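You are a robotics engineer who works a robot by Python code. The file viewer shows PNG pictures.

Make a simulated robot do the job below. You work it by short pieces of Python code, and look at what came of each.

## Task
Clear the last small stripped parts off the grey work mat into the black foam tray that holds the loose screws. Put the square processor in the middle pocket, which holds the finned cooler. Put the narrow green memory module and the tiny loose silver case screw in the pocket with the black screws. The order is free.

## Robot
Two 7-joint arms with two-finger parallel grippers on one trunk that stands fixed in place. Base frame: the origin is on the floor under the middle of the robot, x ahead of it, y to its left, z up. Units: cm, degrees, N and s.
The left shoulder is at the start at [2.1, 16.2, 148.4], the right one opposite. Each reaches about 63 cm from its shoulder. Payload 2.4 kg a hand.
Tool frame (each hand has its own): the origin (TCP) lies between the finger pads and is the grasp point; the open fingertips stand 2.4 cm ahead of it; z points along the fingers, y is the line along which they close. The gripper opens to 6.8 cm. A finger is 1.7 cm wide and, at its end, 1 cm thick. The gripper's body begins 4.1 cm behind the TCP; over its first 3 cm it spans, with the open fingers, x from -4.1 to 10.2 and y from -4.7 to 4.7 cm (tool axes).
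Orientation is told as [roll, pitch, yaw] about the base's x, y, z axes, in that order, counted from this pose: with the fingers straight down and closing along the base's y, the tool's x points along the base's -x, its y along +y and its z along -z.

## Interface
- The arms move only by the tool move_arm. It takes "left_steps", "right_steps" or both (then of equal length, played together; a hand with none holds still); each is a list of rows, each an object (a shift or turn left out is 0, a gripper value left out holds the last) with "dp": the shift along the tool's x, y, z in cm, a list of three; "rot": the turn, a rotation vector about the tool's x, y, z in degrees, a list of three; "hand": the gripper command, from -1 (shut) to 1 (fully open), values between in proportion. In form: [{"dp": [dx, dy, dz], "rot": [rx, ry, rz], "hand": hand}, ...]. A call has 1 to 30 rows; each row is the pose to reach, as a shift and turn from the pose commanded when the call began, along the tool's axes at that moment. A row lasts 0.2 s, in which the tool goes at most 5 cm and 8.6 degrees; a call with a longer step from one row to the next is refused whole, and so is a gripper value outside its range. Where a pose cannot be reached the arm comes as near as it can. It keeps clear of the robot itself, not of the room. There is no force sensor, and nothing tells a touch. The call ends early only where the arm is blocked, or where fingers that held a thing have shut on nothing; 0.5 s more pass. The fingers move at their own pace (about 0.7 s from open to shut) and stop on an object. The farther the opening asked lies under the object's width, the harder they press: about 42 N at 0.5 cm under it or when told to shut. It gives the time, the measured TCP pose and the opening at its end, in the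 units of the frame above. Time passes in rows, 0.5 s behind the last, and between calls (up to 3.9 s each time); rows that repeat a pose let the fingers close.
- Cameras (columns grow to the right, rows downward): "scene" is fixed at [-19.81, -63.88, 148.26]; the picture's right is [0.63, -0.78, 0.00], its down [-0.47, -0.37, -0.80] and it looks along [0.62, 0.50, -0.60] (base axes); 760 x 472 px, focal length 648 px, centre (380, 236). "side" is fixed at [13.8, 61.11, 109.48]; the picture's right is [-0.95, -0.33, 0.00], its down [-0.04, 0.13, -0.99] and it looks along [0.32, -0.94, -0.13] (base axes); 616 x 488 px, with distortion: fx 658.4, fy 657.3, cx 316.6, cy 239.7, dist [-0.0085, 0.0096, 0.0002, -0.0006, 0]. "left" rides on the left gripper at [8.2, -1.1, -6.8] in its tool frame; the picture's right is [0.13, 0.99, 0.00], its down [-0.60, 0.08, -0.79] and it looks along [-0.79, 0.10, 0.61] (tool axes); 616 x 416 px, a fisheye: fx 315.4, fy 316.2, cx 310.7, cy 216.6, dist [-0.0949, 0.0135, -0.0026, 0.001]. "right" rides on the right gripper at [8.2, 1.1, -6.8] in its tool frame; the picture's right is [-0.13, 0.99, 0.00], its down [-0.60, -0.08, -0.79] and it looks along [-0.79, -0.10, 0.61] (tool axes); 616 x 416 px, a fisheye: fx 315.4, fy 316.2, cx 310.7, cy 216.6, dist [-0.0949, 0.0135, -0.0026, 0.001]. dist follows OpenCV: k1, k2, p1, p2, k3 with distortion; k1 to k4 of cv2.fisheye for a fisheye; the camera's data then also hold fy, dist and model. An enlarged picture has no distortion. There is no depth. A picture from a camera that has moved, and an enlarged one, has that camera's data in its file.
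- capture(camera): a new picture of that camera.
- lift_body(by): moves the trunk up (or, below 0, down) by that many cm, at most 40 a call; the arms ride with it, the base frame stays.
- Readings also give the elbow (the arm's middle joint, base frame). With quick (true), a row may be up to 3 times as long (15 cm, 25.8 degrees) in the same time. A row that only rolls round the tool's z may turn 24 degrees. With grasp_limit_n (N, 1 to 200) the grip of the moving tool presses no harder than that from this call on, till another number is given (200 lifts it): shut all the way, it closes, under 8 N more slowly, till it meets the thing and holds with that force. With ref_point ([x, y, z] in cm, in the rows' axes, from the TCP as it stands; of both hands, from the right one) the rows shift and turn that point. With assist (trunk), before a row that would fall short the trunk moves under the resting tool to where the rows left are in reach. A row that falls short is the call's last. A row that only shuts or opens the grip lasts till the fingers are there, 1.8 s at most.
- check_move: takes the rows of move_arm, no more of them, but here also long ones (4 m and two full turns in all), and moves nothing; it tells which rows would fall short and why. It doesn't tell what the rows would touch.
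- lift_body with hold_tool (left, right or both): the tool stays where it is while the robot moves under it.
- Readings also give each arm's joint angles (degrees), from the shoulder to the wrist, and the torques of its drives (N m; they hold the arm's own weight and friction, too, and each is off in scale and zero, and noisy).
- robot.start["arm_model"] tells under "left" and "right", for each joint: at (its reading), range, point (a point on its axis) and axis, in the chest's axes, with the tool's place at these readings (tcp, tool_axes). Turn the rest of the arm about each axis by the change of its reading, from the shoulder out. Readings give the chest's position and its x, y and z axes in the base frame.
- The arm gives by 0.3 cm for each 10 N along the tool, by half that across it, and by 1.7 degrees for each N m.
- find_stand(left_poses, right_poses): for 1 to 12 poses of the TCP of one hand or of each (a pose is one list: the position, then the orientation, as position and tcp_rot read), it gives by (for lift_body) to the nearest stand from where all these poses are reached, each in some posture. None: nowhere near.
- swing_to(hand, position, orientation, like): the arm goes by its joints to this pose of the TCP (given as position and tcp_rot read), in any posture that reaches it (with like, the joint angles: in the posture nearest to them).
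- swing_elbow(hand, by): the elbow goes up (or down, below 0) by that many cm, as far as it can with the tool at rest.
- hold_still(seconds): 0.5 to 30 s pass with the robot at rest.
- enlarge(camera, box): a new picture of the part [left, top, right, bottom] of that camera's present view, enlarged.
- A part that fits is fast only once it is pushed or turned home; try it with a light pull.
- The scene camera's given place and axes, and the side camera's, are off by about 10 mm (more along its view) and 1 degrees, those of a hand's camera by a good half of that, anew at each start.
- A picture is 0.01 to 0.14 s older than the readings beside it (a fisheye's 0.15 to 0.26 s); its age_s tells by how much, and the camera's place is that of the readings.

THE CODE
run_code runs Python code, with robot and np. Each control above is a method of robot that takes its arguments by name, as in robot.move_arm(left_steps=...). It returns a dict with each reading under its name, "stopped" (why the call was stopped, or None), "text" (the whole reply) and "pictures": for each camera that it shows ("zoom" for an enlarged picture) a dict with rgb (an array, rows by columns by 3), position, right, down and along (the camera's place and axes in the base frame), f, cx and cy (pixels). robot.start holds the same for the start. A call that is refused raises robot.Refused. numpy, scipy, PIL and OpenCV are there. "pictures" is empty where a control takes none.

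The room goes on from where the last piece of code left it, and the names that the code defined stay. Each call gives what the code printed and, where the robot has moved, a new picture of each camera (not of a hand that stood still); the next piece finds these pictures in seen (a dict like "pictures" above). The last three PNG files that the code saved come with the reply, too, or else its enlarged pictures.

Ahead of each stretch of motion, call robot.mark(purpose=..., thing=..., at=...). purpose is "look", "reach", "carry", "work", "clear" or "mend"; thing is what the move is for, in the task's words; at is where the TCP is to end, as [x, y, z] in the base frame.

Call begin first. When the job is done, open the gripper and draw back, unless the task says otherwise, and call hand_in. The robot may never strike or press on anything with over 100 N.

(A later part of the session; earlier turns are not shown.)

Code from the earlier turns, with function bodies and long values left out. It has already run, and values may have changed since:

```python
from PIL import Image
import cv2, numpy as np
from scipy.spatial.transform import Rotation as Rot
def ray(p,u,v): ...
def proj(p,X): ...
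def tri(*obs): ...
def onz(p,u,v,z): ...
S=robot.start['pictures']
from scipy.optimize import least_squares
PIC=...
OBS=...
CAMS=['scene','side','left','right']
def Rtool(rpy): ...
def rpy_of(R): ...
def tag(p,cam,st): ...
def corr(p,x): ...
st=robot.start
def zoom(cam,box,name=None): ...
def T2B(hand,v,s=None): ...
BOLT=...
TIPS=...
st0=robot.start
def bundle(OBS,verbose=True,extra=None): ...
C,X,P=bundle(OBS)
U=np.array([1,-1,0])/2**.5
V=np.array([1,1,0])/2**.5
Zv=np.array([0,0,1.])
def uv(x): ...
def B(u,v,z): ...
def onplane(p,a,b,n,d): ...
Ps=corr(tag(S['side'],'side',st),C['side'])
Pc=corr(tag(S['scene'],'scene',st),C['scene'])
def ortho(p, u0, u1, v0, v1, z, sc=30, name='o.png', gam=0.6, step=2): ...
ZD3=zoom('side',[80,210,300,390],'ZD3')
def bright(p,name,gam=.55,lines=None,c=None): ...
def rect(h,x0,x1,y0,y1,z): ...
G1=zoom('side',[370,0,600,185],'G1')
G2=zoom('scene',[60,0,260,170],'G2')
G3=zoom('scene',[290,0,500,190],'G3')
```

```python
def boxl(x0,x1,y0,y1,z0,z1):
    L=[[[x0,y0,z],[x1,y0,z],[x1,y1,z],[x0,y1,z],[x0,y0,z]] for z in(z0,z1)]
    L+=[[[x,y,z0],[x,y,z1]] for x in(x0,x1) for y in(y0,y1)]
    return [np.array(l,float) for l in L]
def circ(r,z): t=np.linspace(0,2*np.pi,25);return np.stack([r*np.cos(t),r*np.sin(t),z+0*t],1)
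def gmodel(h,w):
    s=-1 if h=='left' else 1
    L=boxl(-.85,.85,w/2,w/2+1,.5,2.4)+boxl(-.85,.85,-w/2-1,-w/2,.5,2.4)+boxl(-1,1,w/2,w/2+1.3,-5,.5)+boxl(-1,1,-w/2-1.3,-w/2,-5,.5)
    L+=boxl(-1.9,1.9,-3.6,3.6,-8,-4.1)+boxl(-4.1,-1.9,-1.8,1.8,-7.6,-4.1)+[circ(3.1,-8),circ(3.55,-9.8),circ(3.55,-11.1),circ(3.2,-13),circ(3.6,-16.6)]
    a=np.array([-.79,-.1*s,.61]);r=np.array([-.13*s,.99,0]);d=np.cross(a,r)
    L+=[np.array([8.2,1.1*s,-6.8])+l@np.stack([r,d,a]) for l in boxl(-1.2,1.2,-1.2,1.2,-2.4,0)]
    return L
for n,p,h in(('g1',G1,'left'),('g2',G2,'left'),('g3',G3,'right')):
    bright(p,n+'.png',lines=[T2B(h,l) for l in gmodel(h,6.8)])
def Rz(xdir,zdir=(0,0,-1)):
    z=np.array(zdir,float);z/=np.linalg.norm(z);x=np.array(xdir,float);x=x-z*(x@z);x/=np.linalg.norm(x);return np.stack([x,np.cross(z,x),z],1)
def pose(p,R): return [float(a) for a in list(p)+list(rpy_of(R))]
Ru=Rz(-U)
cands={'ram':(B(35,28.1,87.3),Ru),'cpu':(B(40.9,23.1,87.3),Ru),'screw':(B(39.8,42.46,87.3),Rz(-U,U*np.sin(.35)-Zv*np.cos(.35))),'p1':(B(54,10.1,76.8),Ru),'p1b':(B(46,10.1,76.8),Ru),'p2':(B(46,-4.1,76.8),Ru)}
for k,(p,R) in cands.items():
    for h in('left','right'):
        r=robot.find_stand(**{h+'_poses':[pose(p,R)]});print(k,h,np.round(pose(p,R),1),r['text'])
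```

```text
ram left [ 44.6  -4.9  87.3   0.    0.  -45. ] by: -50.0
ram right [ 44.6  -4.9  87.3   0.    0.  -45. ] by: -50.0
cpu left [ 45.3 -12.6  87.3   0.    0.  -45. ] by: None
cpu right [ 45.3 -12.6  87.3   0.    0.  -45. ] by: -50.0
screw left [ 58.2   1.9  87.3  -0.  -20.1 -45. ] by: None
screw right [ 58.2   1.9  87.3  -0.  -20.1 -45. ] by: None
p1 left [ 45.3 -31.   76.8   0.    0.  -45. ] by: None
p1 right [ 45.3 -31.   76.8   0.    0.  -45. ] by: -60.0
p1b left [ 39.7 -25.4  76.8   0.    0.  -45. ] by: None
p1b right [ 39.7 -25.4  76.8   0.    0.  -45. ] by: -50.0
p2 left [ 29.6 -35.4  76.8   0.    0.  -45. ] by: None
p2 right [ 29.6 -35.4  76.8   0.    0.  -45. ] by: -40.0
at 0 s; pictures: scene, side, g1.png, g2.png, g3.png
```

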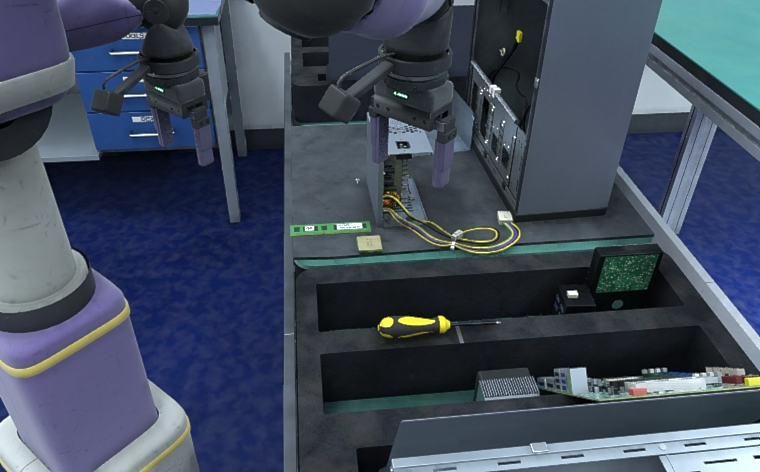

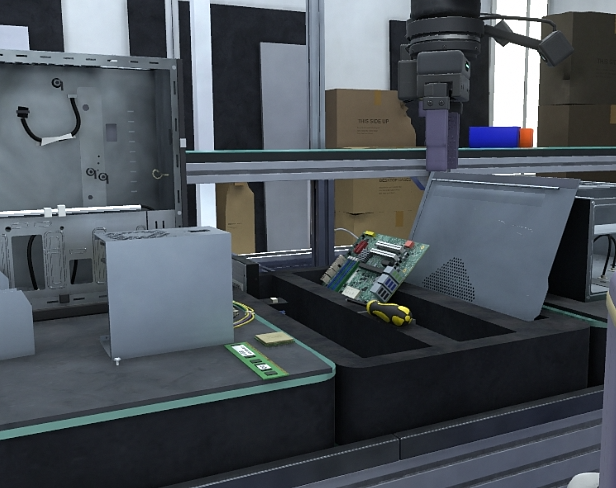

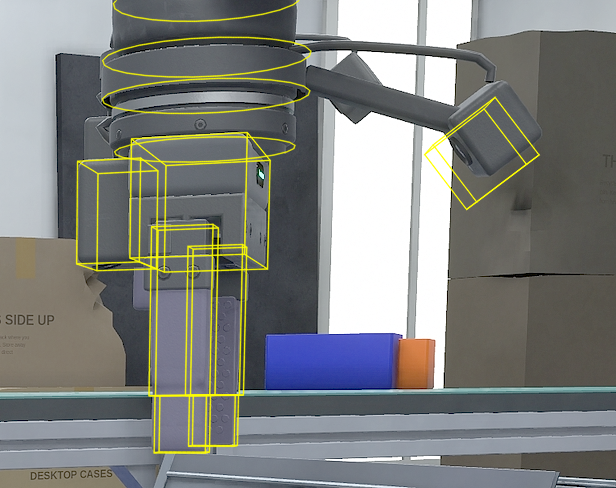

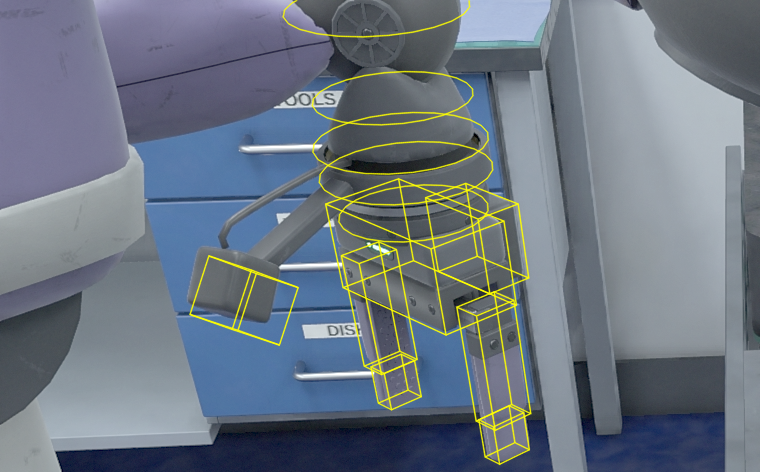

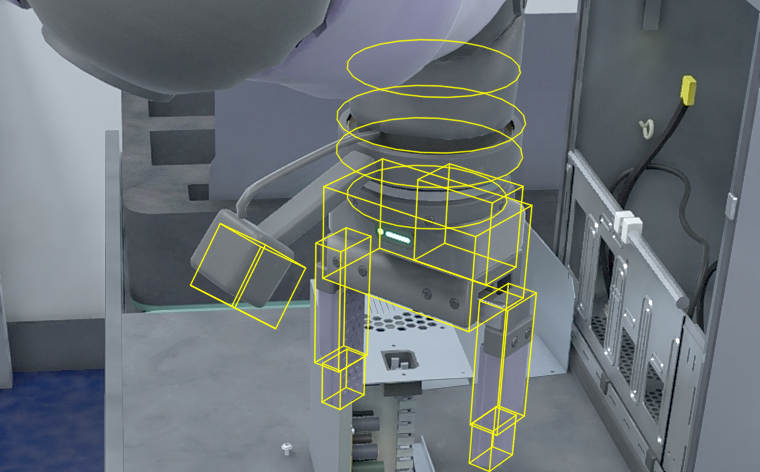

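```python
AM=robot.start['arm_model']
def fk(h,q,chest,Rc=None,full=False):
    m=AM[h];R=np.eye(3);t=np.zeros(3);pts=[];axs=[]
    for a,p,q0,qi in zip(m['axis'],m['point'],m['at'],q):
        a=np.array(a)/np.linalg.norm(a);p=np.array(p)
        pts.append(R@p+t);axs.append(R@a)
        Ri=cv2.Rodrigues(a*np.radians(qi-q0))[0]
        t=R@(p-Ri@p)+t;R=R@Ri
    if Rc is None: Rc=np.array(st['chest axes']).T
    tcp=Rc@(R@np.array(m['tcp'])+t)+chest;Rt=Rc@R@np.array(m['tool_axes']).T
    if full: return tcp,Rt,np.array(pts)@Rc.T+chest,np.array(axs)@Rc.T
    return tcp,Rt
ch0=np.array(st['chest position'])
for h in('left','right'):
    q=st[h+'_joint angles'];t,R,pts,ax=fk(h,q,ch0,full=True);print(t.round(2),rpy_of(R).round(1),pts.round(1).tolist())
    for j4 in(2,5,10,15,20,30,40,50,60,90):
        q2=list(q);q2[3]=j4;t,R,pts,ax=fk(h,q2,ch0,full=True);print(j4,np.linalg.norm(pts[5]-pts[1]).round(2),end='; ')
    print()
def rows_for(h,poses,s=None):
    s=s or st
    p0=np.array(s[h+'_position']);Rr=Rtool(s[h+'_tcp_rot'])
    return [{'dp':(Rr.T@(p-p0)).tolist(),'rot':Rot.from_matrix(Rr.T@R).as_rotvec(degrees=True).tolist()} for p,R in poses]
for k,(p,R) in cands.items():
    print(k,robot.check_move(right_steps=rows_for('right',[(p,R)]))['text'])
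```

```text
[ 22.41  -0.23 109.69] [-0.1 -0.   0. ] [[2.1, 10.2, 148.5], [2.1, 16.3, 148.5], [2.7, 16.4, 141.3], [6.1, 14.8, 124.8], [11.6, 9.9, 123.5], [22.4, -0.2, 126.3], [22.4, -0.2, 120.8]]
2 46.09; 5 46.19; 10 46.29; 15 46.3; 20 46.22; 30 45.8; 40 45.03; 50 43.92; 60 42.47; 90 36.25; 
[ 28.6  -30.9  115.84] [-0.1 -0.1  0.1] [[2.1, -10.0, 148.5], [2.1, -16.2, 148.5], [3.3, -22.8, 145.9], [8.4, -37.4, 139.1], [15.4, -36.9, 136.3], [28.6, -30.9, 132.4], [28.6, -30.9, 126.9]]
2 46.08; 5 46.18; 10 46.28; 15 46.29; 20 46.21; 30 45.79; 40 45.02; 50 43.91; 60 42.47; 90 36.26; 
ram right hand would fall short: row 1 (row 1: the arm is stretched; short by 20.5 cm and 22.0 degrees; the last pose is in reach with the trunk moved by -35.0 cm; with assist the robot looks for a place from which the rows are in reach)
cpu right hand would fall short: row 1 (row 1: the arm is stretched; short by 19.1 cm and 23.0 degrees; the last pose is in reach with the trunk moved by -35.0 cm; with assist the robot looks for a place from which the rows are in reach)
screw right hand would fall short: row 1 (row 1: the arm is stretched; short by 30.7 cm and 29.0 degrees; no clear posture reaches the last pose from here; with assist the robot looks for a place from which the rows are in reach)
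p1 right hand would fall short: row 1 (row 1: the arm is stretched; short by 27.6 cm and 29.0 degrees; the last pose is in reach with the trunk moved by -50.0 cm; with assist the robot looks for a place from which the rows are in reach)
p1b right hand would fall short: row 1 (row 1: the arm is stretched; short by 24.1 cm and 27.0 degrees; the last pose is in reach with the trunk moved by -35.0 cm; with assist the robot looks for a place from which the rows are in reach)
p2 right hand would fall short: row 1 (row 1: the arm is stretched; short by 21.4 cm and 25.0 degrees; the last pose is in reach with the trunk moved by -30.0 cm; with assist the robot looks for a place from which the rows are in reach)
at 0 s; pictures: scene, side
```

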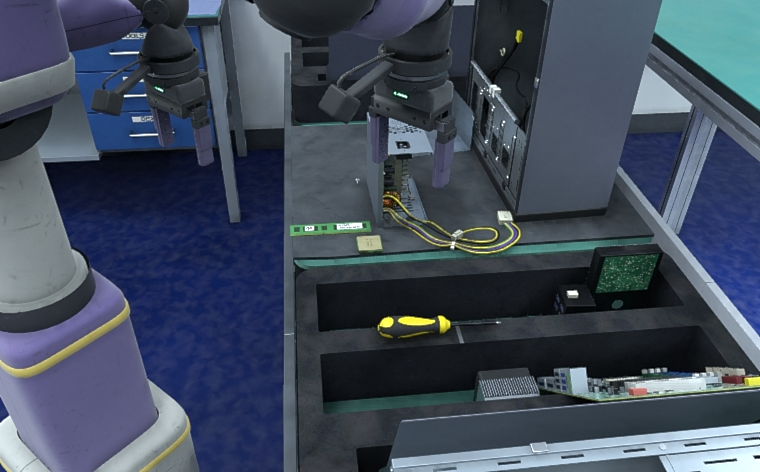

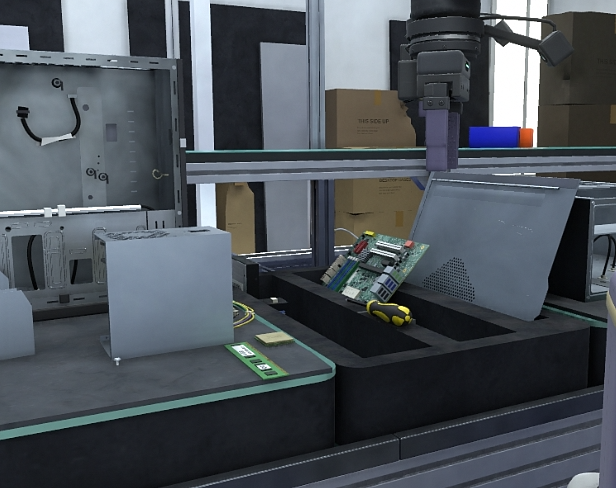

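```python
print('panel top near',uv(tri((Pc,401,420),(Ps,580,179))[0]),tri((Pc,401,420),(Ps,580,179))[1])
print('panel top far',uv(onplane(Ps,436,172,V,uv(tri((Pc,401,420),(Ps,580,179))[0])[1])))
print('panel base near',uv(onz(Ps,530,321,84.17)))
print('mb top',uv(tri((Pc,637,391),(Ps,410,244))[0]),tri((Pc,637,391),(Ps,410,244))[1])
print('psu top',uv(onplane(corr(ZD3,C['side']),80,85,U,42.6)),uv(onplane(corr(ZD3,C['side']),419,62,U,42.8)),uv(tri((corr(ZD3,C['side']),80,85),(P['F3'],154,60))[0]))
print('case corner',uv(onz(Pc,518,222,84.85)))
print('screwdriver butt',uv(tri((P['ZS2'],271,229),(P['ZR2'],364,181))[0]))
print('rail',uv(tri((P['ZS2'],24,247),(P['ZD2'],203,424),(P['ZL2'],552,434))[0]))
ZL3=zoom('left',[70,45,210,225],'ZL3');ZR3=zoom('right',[230,0,450,170],'ZR3')
a=ortho(corr(ZL3,C['left']),31,72,3,17,74.3,sc=22,name='o1.png');b=ortho(corr(ZR3,C['right']),31,72,3,17,74.3,sc=22,name='o1.png')
Image.fromarray(np.hstack([a,b])).save('o1.png')
ZD4=zoom('side',[235,320,305,385],'ZD4');bright(ZD4,'o2.png',.8)
ZS4=zoom('scene',[345,222,395,258],'ZS4');_=bright(ZS4,'o3.png',.8)
```

```text
panel top near [ 38.35 -26.41 104.37] [0.02, 0.02]
panel top far [ 74.87 -26.41 104.33]
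panel base near [ 35.69 -14.83  84.17]
mb top [ 67.32 -15.25  91.39] [0.0, 0.0]
psu top [42.6  42.8  98.95] [42.8  27.85 98.96] [42.45 42.81 98.93]
case corner [66.96 27.45 84.85]
screwdriver butt [40.12  3.32 85.9 ]
rail [26.48 13.6  75.82]
at 0 s; pictures: o1.png, o2.png, o3.png
```

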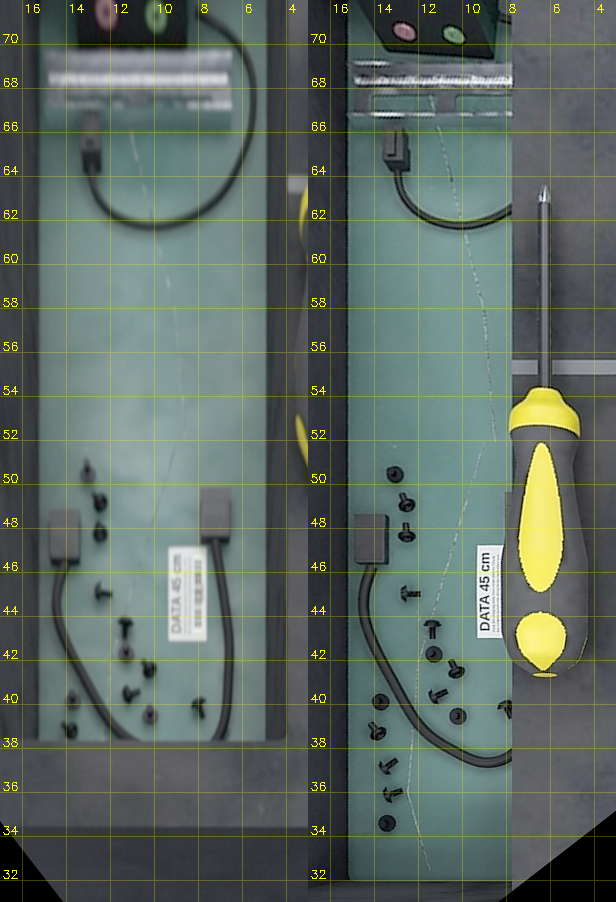

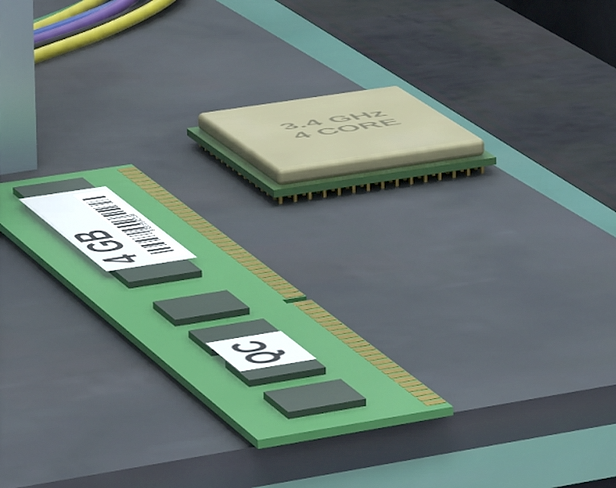

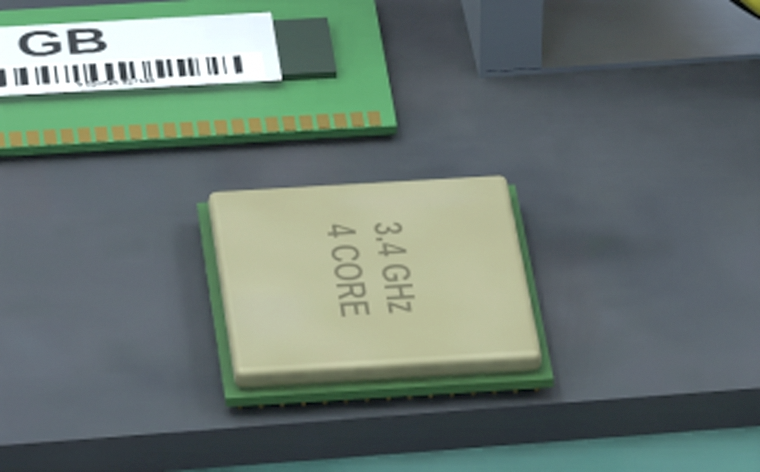

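```python
from scipy.spatial.transform import Slerp
from scipy.ndimage import gaussian_filter1d
def hv(w): return float(np.clip(-1+2*w/6.8,-1,1))
def cur(h='right'): return np.array(st[h+'_position']),Rtool(st[h+'_tcp_rot'])
def plan(wps,h='right',vmax=3.5,wmax=7.,blend=1.0,nmin=2,start=None,ease=.25):
    p0,R0_=start or cur(h);Pp=np.array([p0]+[w[0] for w in wps]);RR=Rot.from_matrix([R0_]+[w[1] for w in wps])
    d=np.maximum(np.linalg.norm(np.diff(Pp,axis=0),axis=1)/vmax,np.degrees((RR[:-1].inv()*RR[1:]).magnitude())/wmax)+1e-6
    s=np.r_[0,np.cumsum(d)];L=s[-1];g=np.linspace(0,L,600)
    pp=np.stack([np.interp(g,s,Pp[:,i]) for i in range(3)],1)
    if blend and len(wps)>1:
        e=np.r_[2*pp[0]-pp[:0:-1],pp,2*pp[-1]-pp[-2::-1]];pp=gaussian_filter1d(e,blend*.5/L*600,axis=0)[599:1199]
    n=max(nmin,int(np.ceil(L/(1-ease))));t=np.linspace(0,1,1001);vel=np.minimum(1,np.minimum(t,1-t)/ease+.08);c=np.cumsum(vel);c=(c-c[0])/(c[-1]-c[0])
    ss=np.minimum(np.interp(np.arange(1,n+1)/n,t,c)*L,L);sl=Slerp(s,RR)
    out=[(np.array([np.interp(a,g,pp[:,i]) for i in range(3)]),sl(a).as_matrix()) for a in ss];out[-1]=(Pp[-1],out[-1][1])
    return out
def show(r):
    global st
    st=r
    print('t',r['time'],'stopped',r['stopped'],'| R uvz',uv(r['right_position']),r['right_tcp_rot'],'w',r['right_gripper_width'],'elbow',uv(r['right_elbow']),'q',r['right_joint angles'],'tq',r['right_joint torques'],'chest',r['chest position'],'| L',uv(r['left_position']))
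def run(path,h='right',w=None,**kw):
    rows=rows_for(h,path)
    if w is not None:
        for r in rows: r['hand']=hv(w)
    r=robot.move_arm(**{h+'_steps':rows},**kw);show(r);return r
def chk(path,h='right'): t=robot.check_move(**{h+'_steps':rows_for(h,path)})['text'];print(len(path),t);return t
def L3(p): return [round(float(a),2) for a in p]
gR=B(32.8,28.07,87.3)
path=plan([(B(32.8,28.07,118.5),Ru)])
t=chk(path)
if 'short' not in t or 'no row' in t.lower():
    robot.mark(purpose='reach',thing='green memory module',at=L3(gR))
    run(path,w=4.4)
    show(robot.lift_body(by=-22))
```

```text
12 every row is in reach
t 2.9 stopped None | R uvz [ 32.82  28.28 118.49] [0.0, 0.0, -45.0] w 4.41 elbow [ 26.31   6.54 137.05] q [58.5, -0.8, -50.9, 43.9, 40.9, -89.7, 78.2] tq [9.41, -1.61, 1.71, 2.69, 0.04, -0.02, -0.06] chest [0.69, -0.12, 148.38] | L [ 16.21  15.61 109.61]
t 6.1 stopped None | R uvz [32.87 28.25 96.43] [0.0, 0.0, -45.0] w 4.41 elbow [ 24.53   7.05 113.07] q [52.1, -5.9, -29.8, 50.2, 18.9, -97.1, 71.6] tq [8.44, -2.16, 0.74, 3.02, 0.05, 0.05, -0.06] chest [1.45, 0.02, 126.52] | L [16.5  15.73 87.61]
at 6 s; pictures: scene, right, left, side
```

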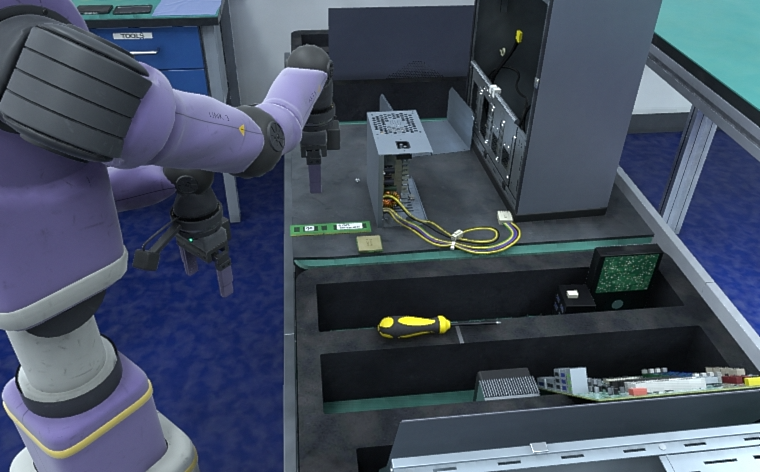

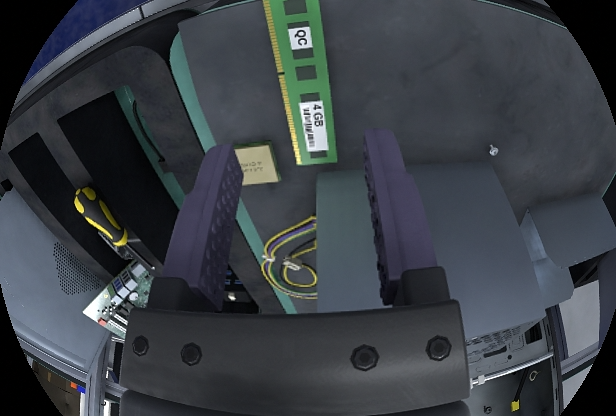

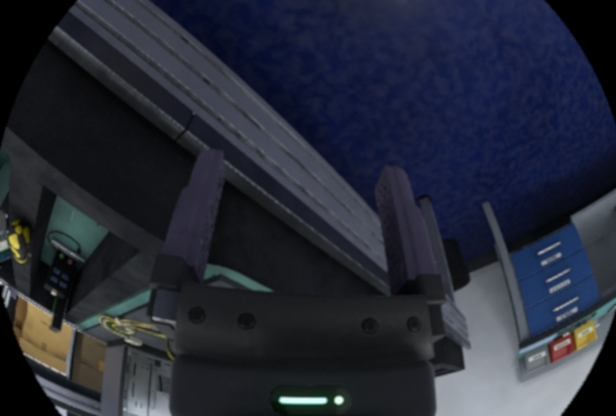

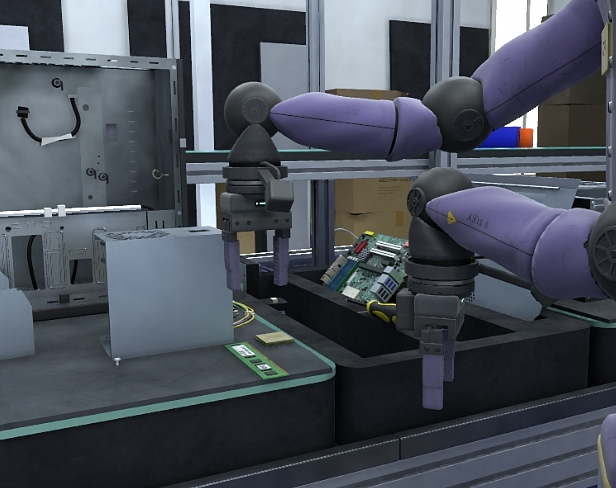

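```python
st1=st
print(st['chest axes'])
H1=zoom('right',[220,0,400,200],'H1');H2=zoom('right',[450,110,540,200],'H2');H3=zoom('side',[195,215,345,390],'H3')
pts=[[X[k]] for k in X]
bright(H1,'g1.png',.8,lines=pts+[[X['ramA'],X['ramC'],X['ramD'],X['ramB']]]+[T2B('right',l) for l in gmodel('right',4.41)[:12]]);bright(H2,'g2.png',.8,lines=pts)
_=bright(H3,'g3.png',.8,lines=pts+[T2B('right',l) for l in gmodel('right',4.41)[:12]])
```

```text
[[0.9992, 0.0, -0.0399], [0.0, 1.0, 0.0001], [0.0399, 0.0, 0.9992]]
at 6 s; pictures: g1.png, g2.png, g3.png
```

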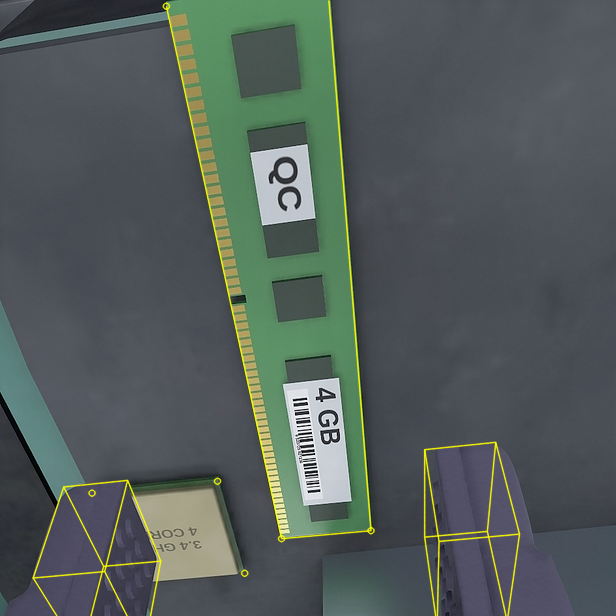

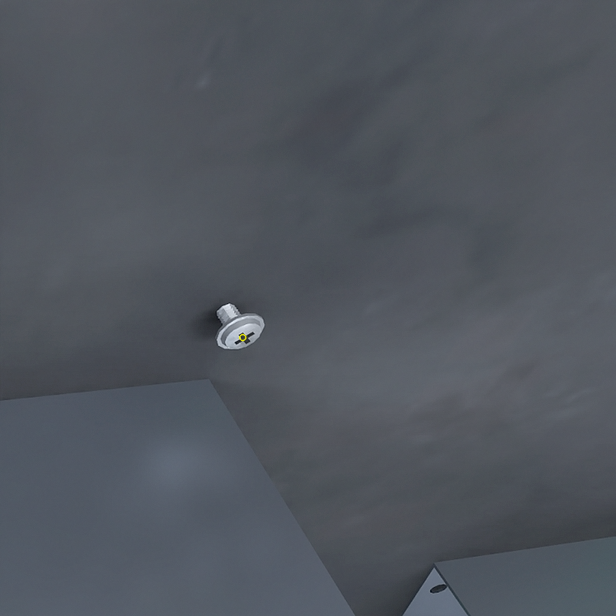

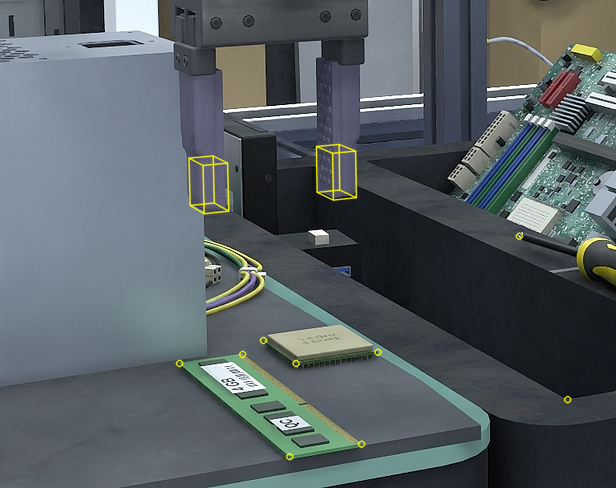

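```python
show(robot.lift_body(by=-7.5))
run(plan([(B(32.8,28.07,87.34),Ru)],vmax=1.0,nmin=3))
print(st['chest axes'])
def fingers(h='right'): return [T2B(h,l) for l in gmodel(h,st[h+'_gripper_width'])[:12]]
def around(cam,Xw,half):
    p=corr(tag(robot.capture(camera=cam)['pictures'][cam],cam,st),C[cam]);u,v=proj(p,Xw)[0];Hh,Ww=p['rgb'].shape[:2]
    hy=half if cam in('left','right') else half*Hh/Ww
    return zoom(cam,[int(max(0,u-half)),int(max(0,v-hy)),int(min(Ww,u+half)),int(min(Hh,v+hy))])
tip=T2B('right',[0,0,2.2])
bright(around('side',tip,40),'g1.png',.8);bright(around('scene',tip,35),'g2.png',.8);_=bright(around('right',tip,110),'g3.png',.8)
```

```text
t 7.6 stopped None | R uvz [32.7  28.27 89.04] [0.0, 0.1, -44.9] w 4.41 elbow [ 23.09   7.79 103.88] q [48.7, -11.4, -16.5, 54.8, 3.9, -100.7, 65.3] tq [8.41, -2.05, -0.07, 3.26, 0.11, 0.05, -0.05] chest [2.03, -0.05, 119.01] | L [16.23 15.76 80.1 ]
t 8.7 stopped None | R uvz [32.95 28.07 87.43] [0.0, 0.1, -44.9] w 4.41 elbow [ 22.84   7.69 103.99] q [48.4, -11.2, -16.5, 51.0, 3.9, -96.6, 64.9] tq [7.45, -2.27, 0.32, 2.69, 0.07, 0.09, -0.06] chest [1.98, 0.0, 119.01] | L [16.23 15.73 80.06]
[[0.9979, 0.0, -0.0655], [0.0001, 1.0, 0.0002], [0.0655, -0.0002, 0.9979]]
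at 9 s; pictures: scene, right, left, side, g1.png, g2.png, g3.png
```

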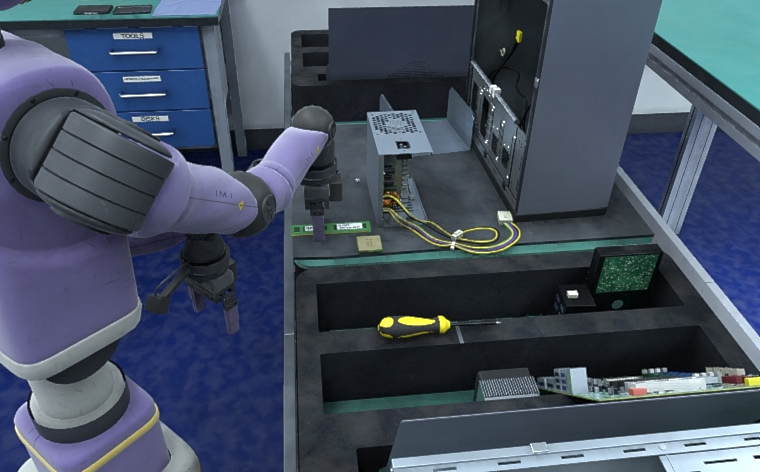

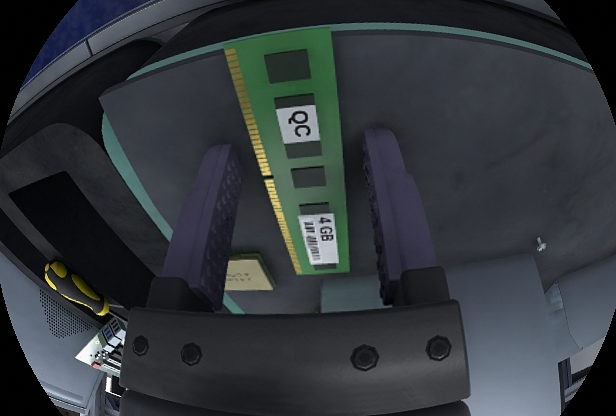

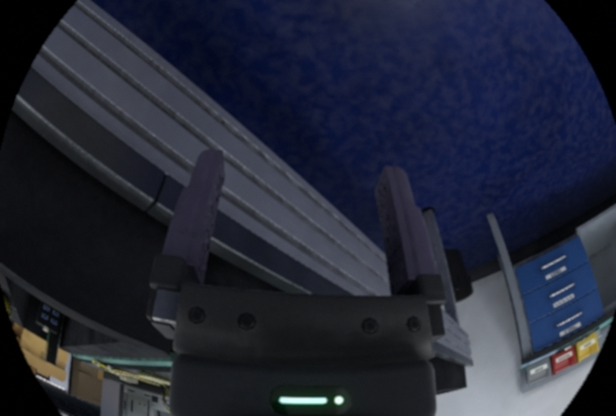

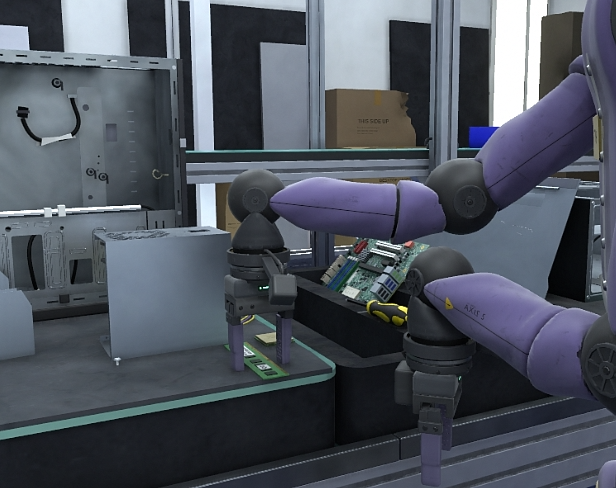

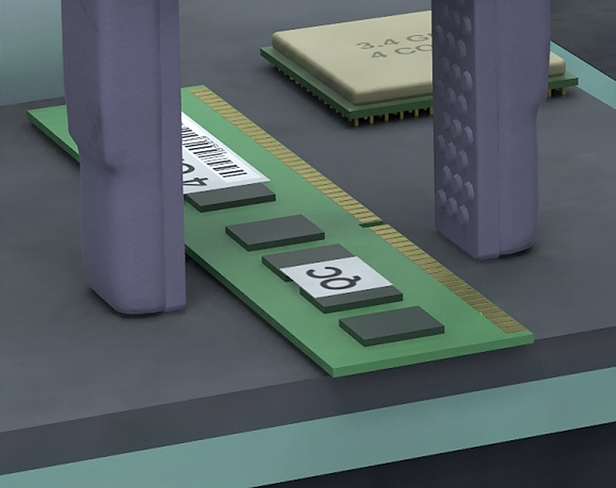

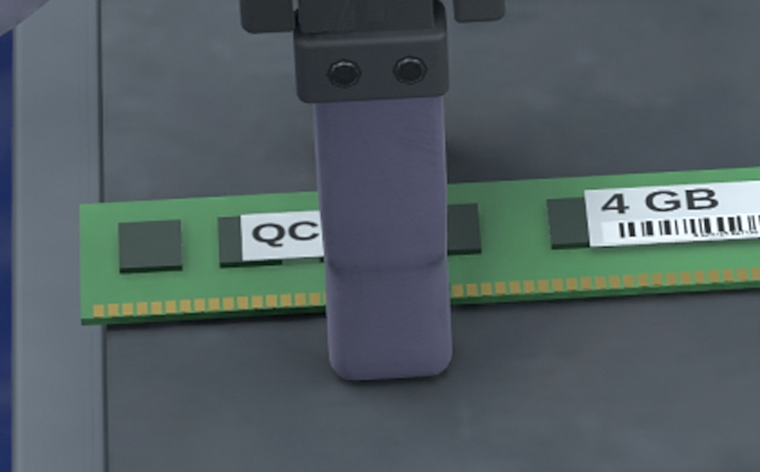

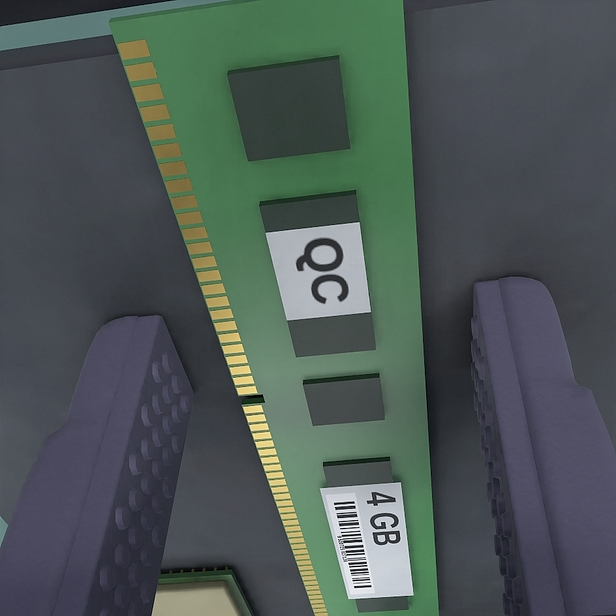

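```python
a=around('side',tip,40);b=around('scene',tip,35);c=around('right',tip,110)
cc=lambda p:corr(p,C[p['cam']])
a,b,c=cc(a),cc(b),cc(c)
for n,o in {'tipR':[(a,475,258),(c,160,316)],'tipL':[(a,184,308),(c,476,282)],'ramB top':[(a,534,336),(c,110,20),(b,81,319)],'ramB bot':[(a,534,343),(b,81,325)],'notch':[(a,382,220),(c,241,400)]}.items():
    x,e=tri(*o);print(n,uv(x),e)
print('mat edge',uv(onplane(a,100,417,U,28.66)),uv(onplane(a,580,333,U,28.66)),uv(onz(b,104,400,84.9)))
```

```text
tipR [32.17 25.8  84.98] [0.01, 0.01]
tipL [32.12 30.38 84.98] [0.05, 0.05]
ramB top [28.28 26.59 85.14] [0.04, 0.06, 0.03]
ramB bot [28.26 26.56 85.04] [0.0, 0.0]
notch [33.81 26.62 85.2 ] [0.02, 0.02]
mat edge [28.66 32.79 84.89] [28.66 25.67 84.92] [28.57 24.83 84.9 ]
at 9 s; pictures: 061_zoom.png, 063_zoom.png, 065_zoom.png
```

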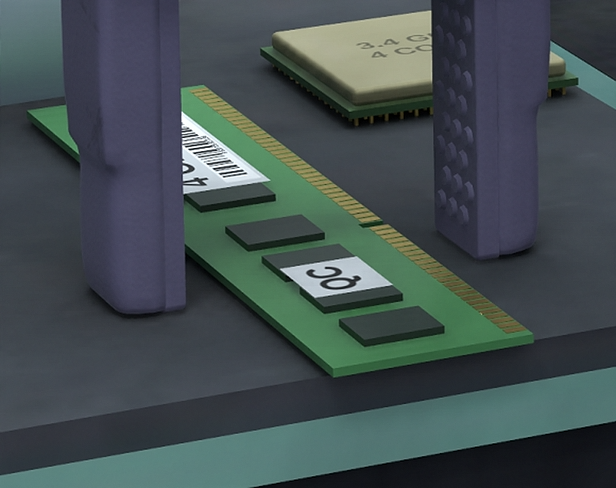

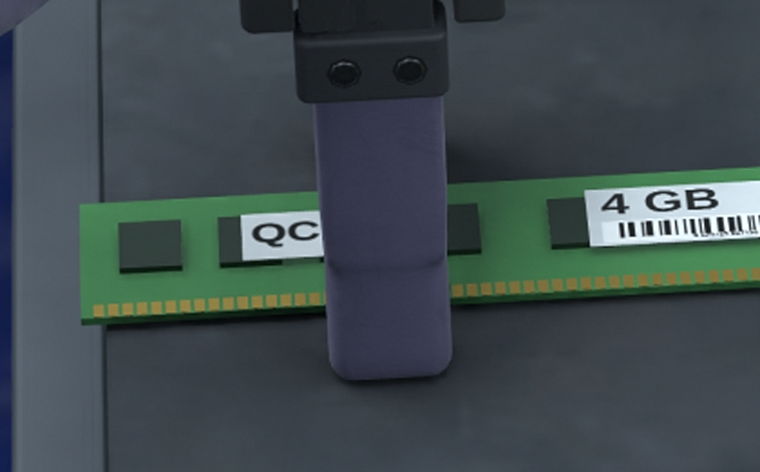

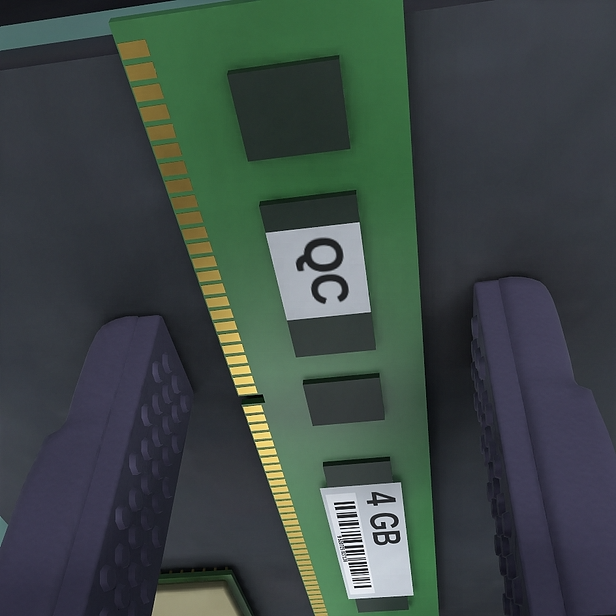

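```python
show(robot.move_arm(right_steps=[{'dp':[0,0,.04],'hand':-1}]*5,grasp_limit_n=14))
if 2.55<st['right_gripper_width']<3.2:
    robot.mark(purpose='carry',thing='green memory module',at=L3(B(52.3,10.25,76.8)))
    run(plan([(B(32.9,28.07,90.2),Ru)],vmax=1.2,nmin=3))
tip=T2B('right',[0,0,2.2])
a=around('side',tip,50);bright(a,'g1.png',.8);_=bright(around('right',tip,110),'g3.png',.8)
```

```text
t 11.1 stopped None | R uvz [32.92 28.09 87.43] [0.0, -0.1, -44.8] w 2.95 elbow [ 22.87   7.76 104.16] q [48.4, -11.2, -16.5, 51.2, 3.8, -96.6, 64.8] tq [5.74, -1.58, 0.13, 1.88, 0.06, -0.1, -0.03] chest [1.99, 0.03, 119.0] | L [16.26 15.74 80.  ]
t 12.9 stopped None | R uvz [32.77 27.75 90.  ] [-0.1, -0.1, -45.4] w 2.95 elbow [ 22.91   7.4  103.89] q [48.0, -11.1, -16.2, 59.0, 3.6, -104.2, 65.6] tq [8.42, -1.88, 0.11, 3.07, 0.05, 0.06, -0.02] chest [2.04, 0.03, 118.98] | L [16.28 15.73 80.  ]
at 13 s; pictures: scene, right, side, g1.png, g3.png
```

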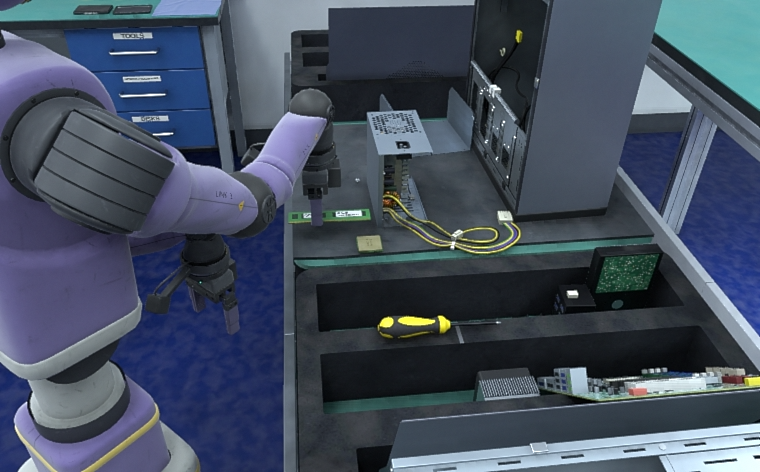

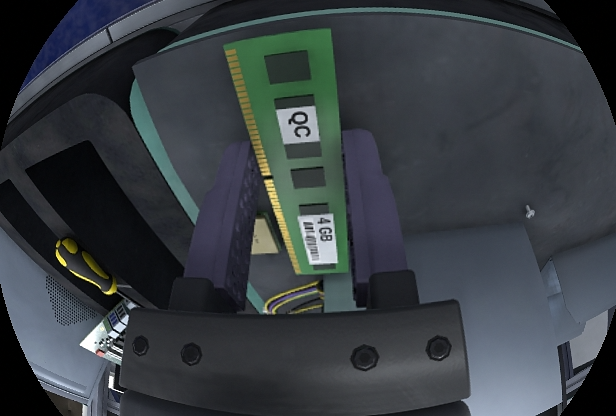

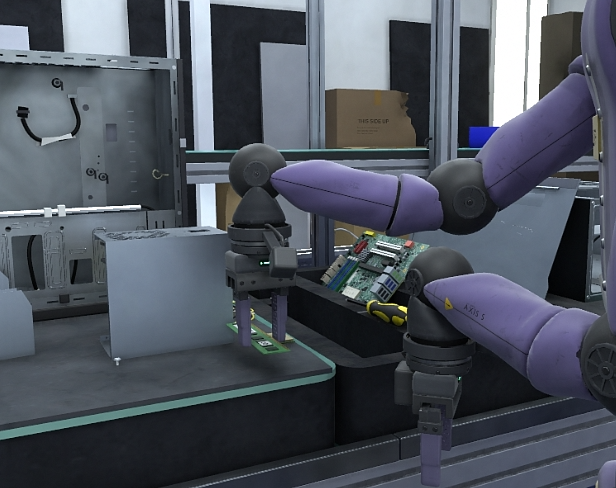

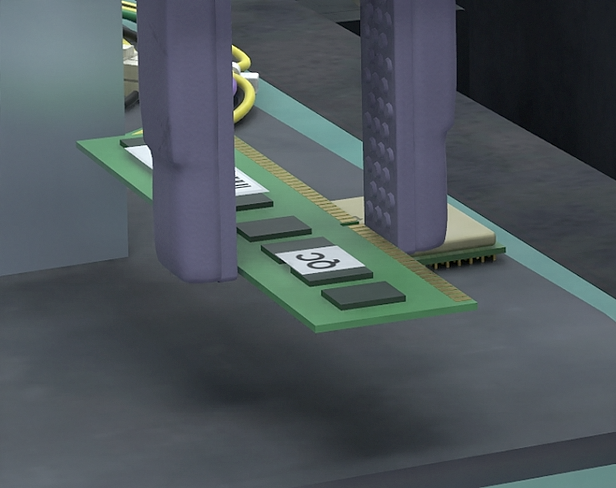

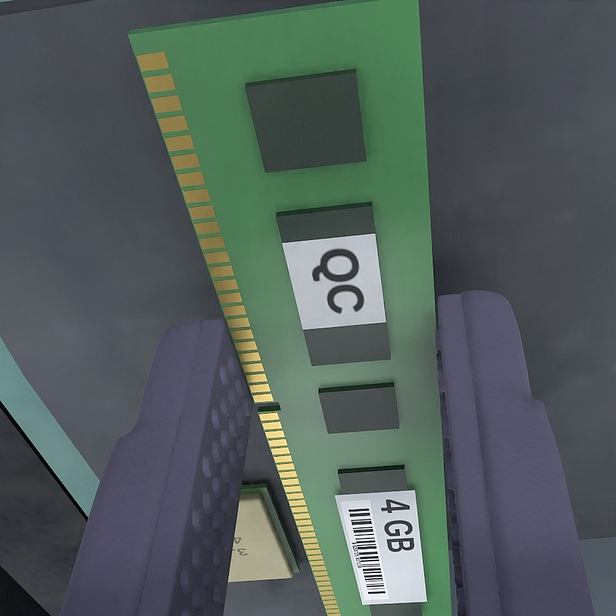

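```python
path=plan([(B(33.2,24.8,90.3),Ru),(B(37,21.3,90.3),Ru),(B(44,15.8,90),Ru),(B(52.3,10.25,89.0),Ru)],vmax=2.8)
t=chk(path)
if t.startswith('every'):
    run(path)
    K1=zoom('right',[130,0,480,310],'K1')
    lane=[B(47.65,8.75,74.3),B(61,8.75,74.3),B(61,11.75,74.3),B(47.65,11.75,74.3),B(47.65,8.75,74.3)]
    pk=lambda z:[B(70,15.22,z),B(32,15.22,z),B(32,5.08,z),B(70,5.08,z)]
    bright(K1,'g1.png',.6,lines=[lane,(pk(84.17),(255,0,0)),(pk(74.2),(0,255,255))])
```

```text
13 every row is in reach
t 16.7 stopped None | R uvz [52.36 10.47 89.11] [-0.1, 0.1, -44.9] w 2.95 elbow [ 32.81  -1.41 106.37] q [53.1, 19.8, -2.6, 45.1, 14.7, -95.6, 32.8] tq [8.72, 1.6, 0.55, 3.46, 0.01, -0.08, 0.0] chest [2.0, -0.21, 119.02] | L [16.38 15.7  80.16]
at 17 s; pictures: scene, right, side, g1.png
```

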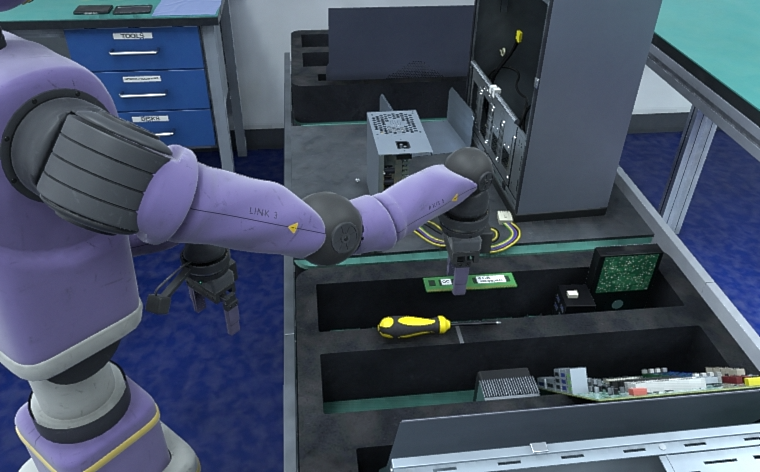

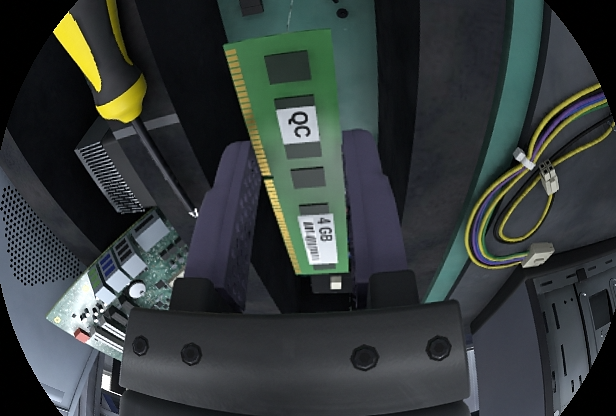

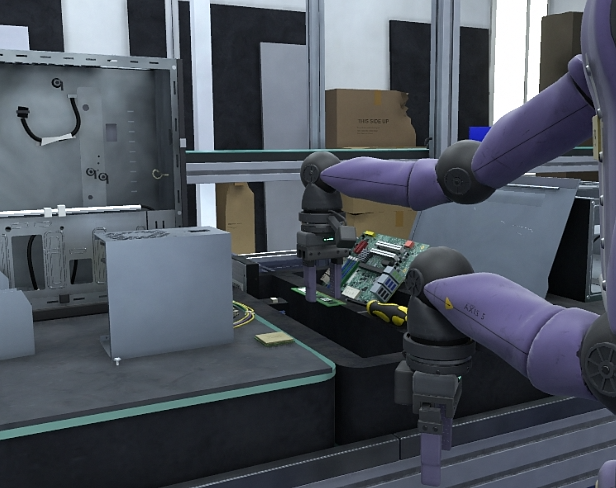

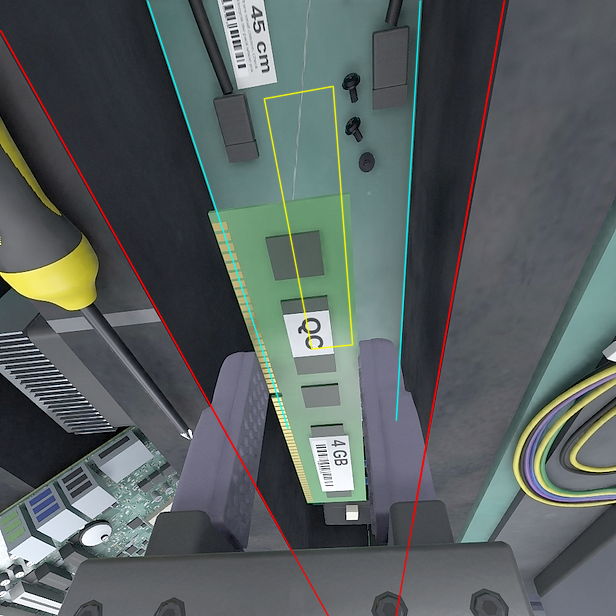

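```python
show(robot.lift_body(by=-10.5))
print(st['chest axes'])
K2=zoom('right',[110,0,500,310],'K2')
_=bright(K2,'g1.png',.6,lines=[lane,(pk(84.17),(255,0,0)),(pk(74.2),(0,255,255))])
```

```text
t 18.5 stopped None | R uvz [52.21 10.36 78.5 ] [0.0, 0.0, -44.9] w 2.95 elbow [32.76 -1.1  93.6 ] q [50.4, 18.8, 2.8, 55.8, 11.6, -101.1, 32.0] tq [8.22, 1.74, 0.36, 3.2, 0.0, 0.02, -0.05] chest [3.39, -0.2, 108.45] | L [16.32 15.73 69.69]
[[0.9928, 0.0002, -0.12], [0.0, 1.0, 0.0014], [0.12, -0.0014, 0.9928]]
at 19 s; pictures: scene, right, left, side, g1.png
```

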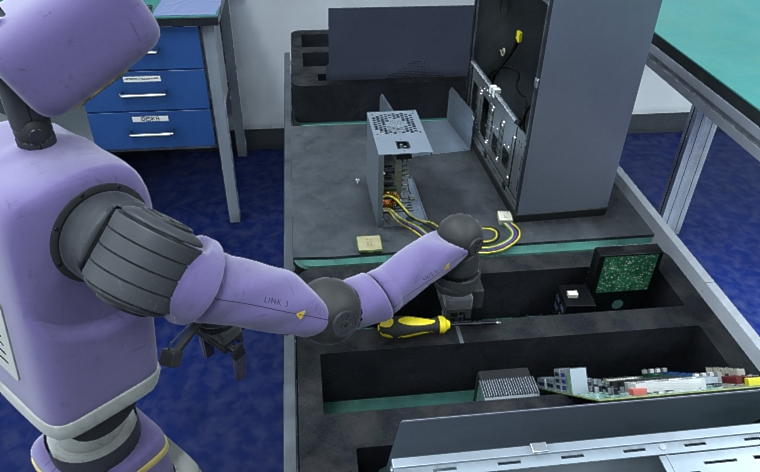

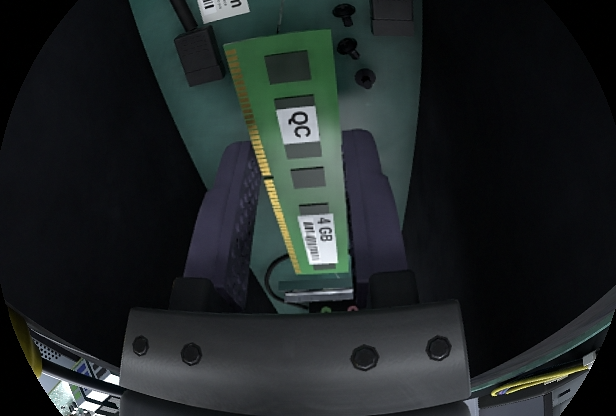

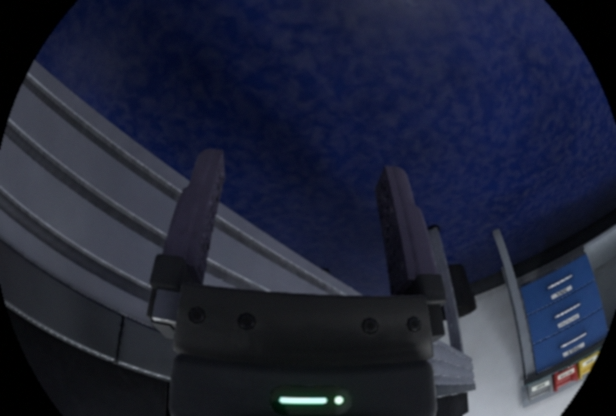

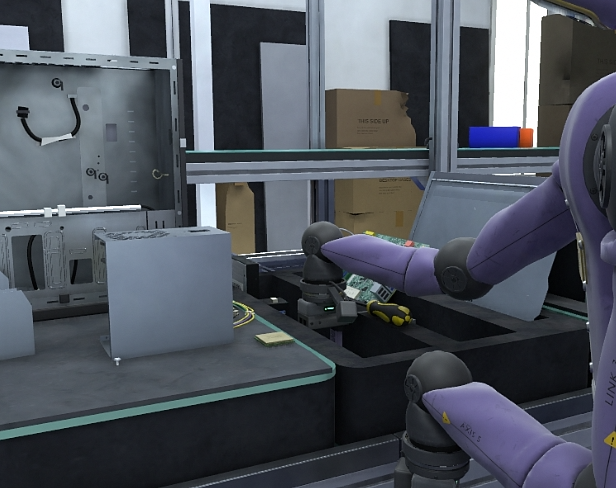

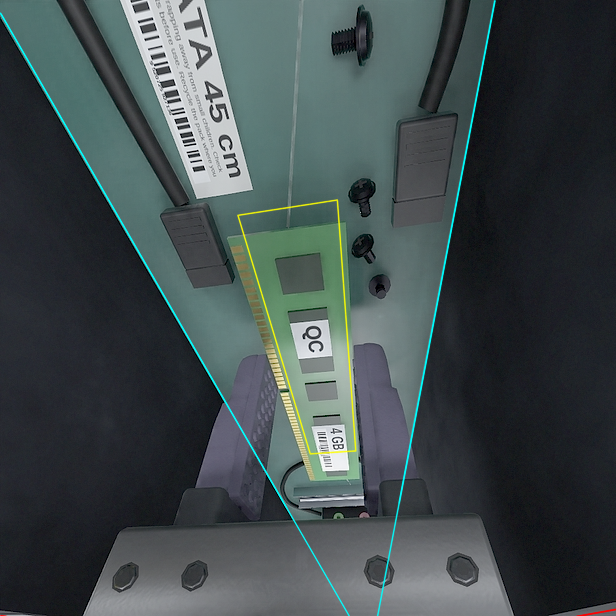

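```python
k1,k2=cc(K1),cc(K2)
for o in ([(k1,277,83),(k2,253,190),(P['ZR2'],341,271)],[(k1,277,83),(k2,253,190)],[(k1,238,88),(k2,198,197)],[(k1,367,161),(k2,380,286),(P['ZR2'],346,325)]):
    x,e=tri(*o);print(uv(x),e)
print(uv(onz(k2,233,282,74.5)),uv(onz(k2,349,192,74.6)),uv(onz(k2,352,246,74.6)),uv(onz(k2,300,463,74.4)))
```

```text
[47.23  9.39 74.13] [0.05, 0.07, 0.02]
[47.28  9.33 73.8 ] [0.06, 0.06]
[47.2   7.64 73.91] [0.04, 0.04]
[50.44 13.11 74.18] [0.02, 0.05, 0.05]
[49.47  7.95 74.5 ] [47.45 12.1  74.6 ] [48.81 12.11 74.6 ] [61.98  7.91 74.4 ]
at 19 s; pictures: none, as the robot has not moved
```

```python
run(plan([(B(52.3,10.15,76.68),Ru)],vmax=.8,nmin=3))
K3=zoom('right',[160,0,440,260],'K3')
_=bright(K3,'g1.png',.6)
```

```text
t 19.6 stopped None | R uvz [52.35 10.12 76.82] [-0.1, 0.1, -44.9] w 2.95 elbow [32.76 -1.21 93.73] q [50.3, 18.7, 2.7, 51.3, 11.5, -96.5, 31.2] tq [7.55, 2.74, 0.74, 3.56, 0.06, -0.11, -0.01] chest [3.41, -0.2, 108.44] | L [16.33 15.73 69.64]
at 20 s; pictures: scene, right, side, g1.png
```

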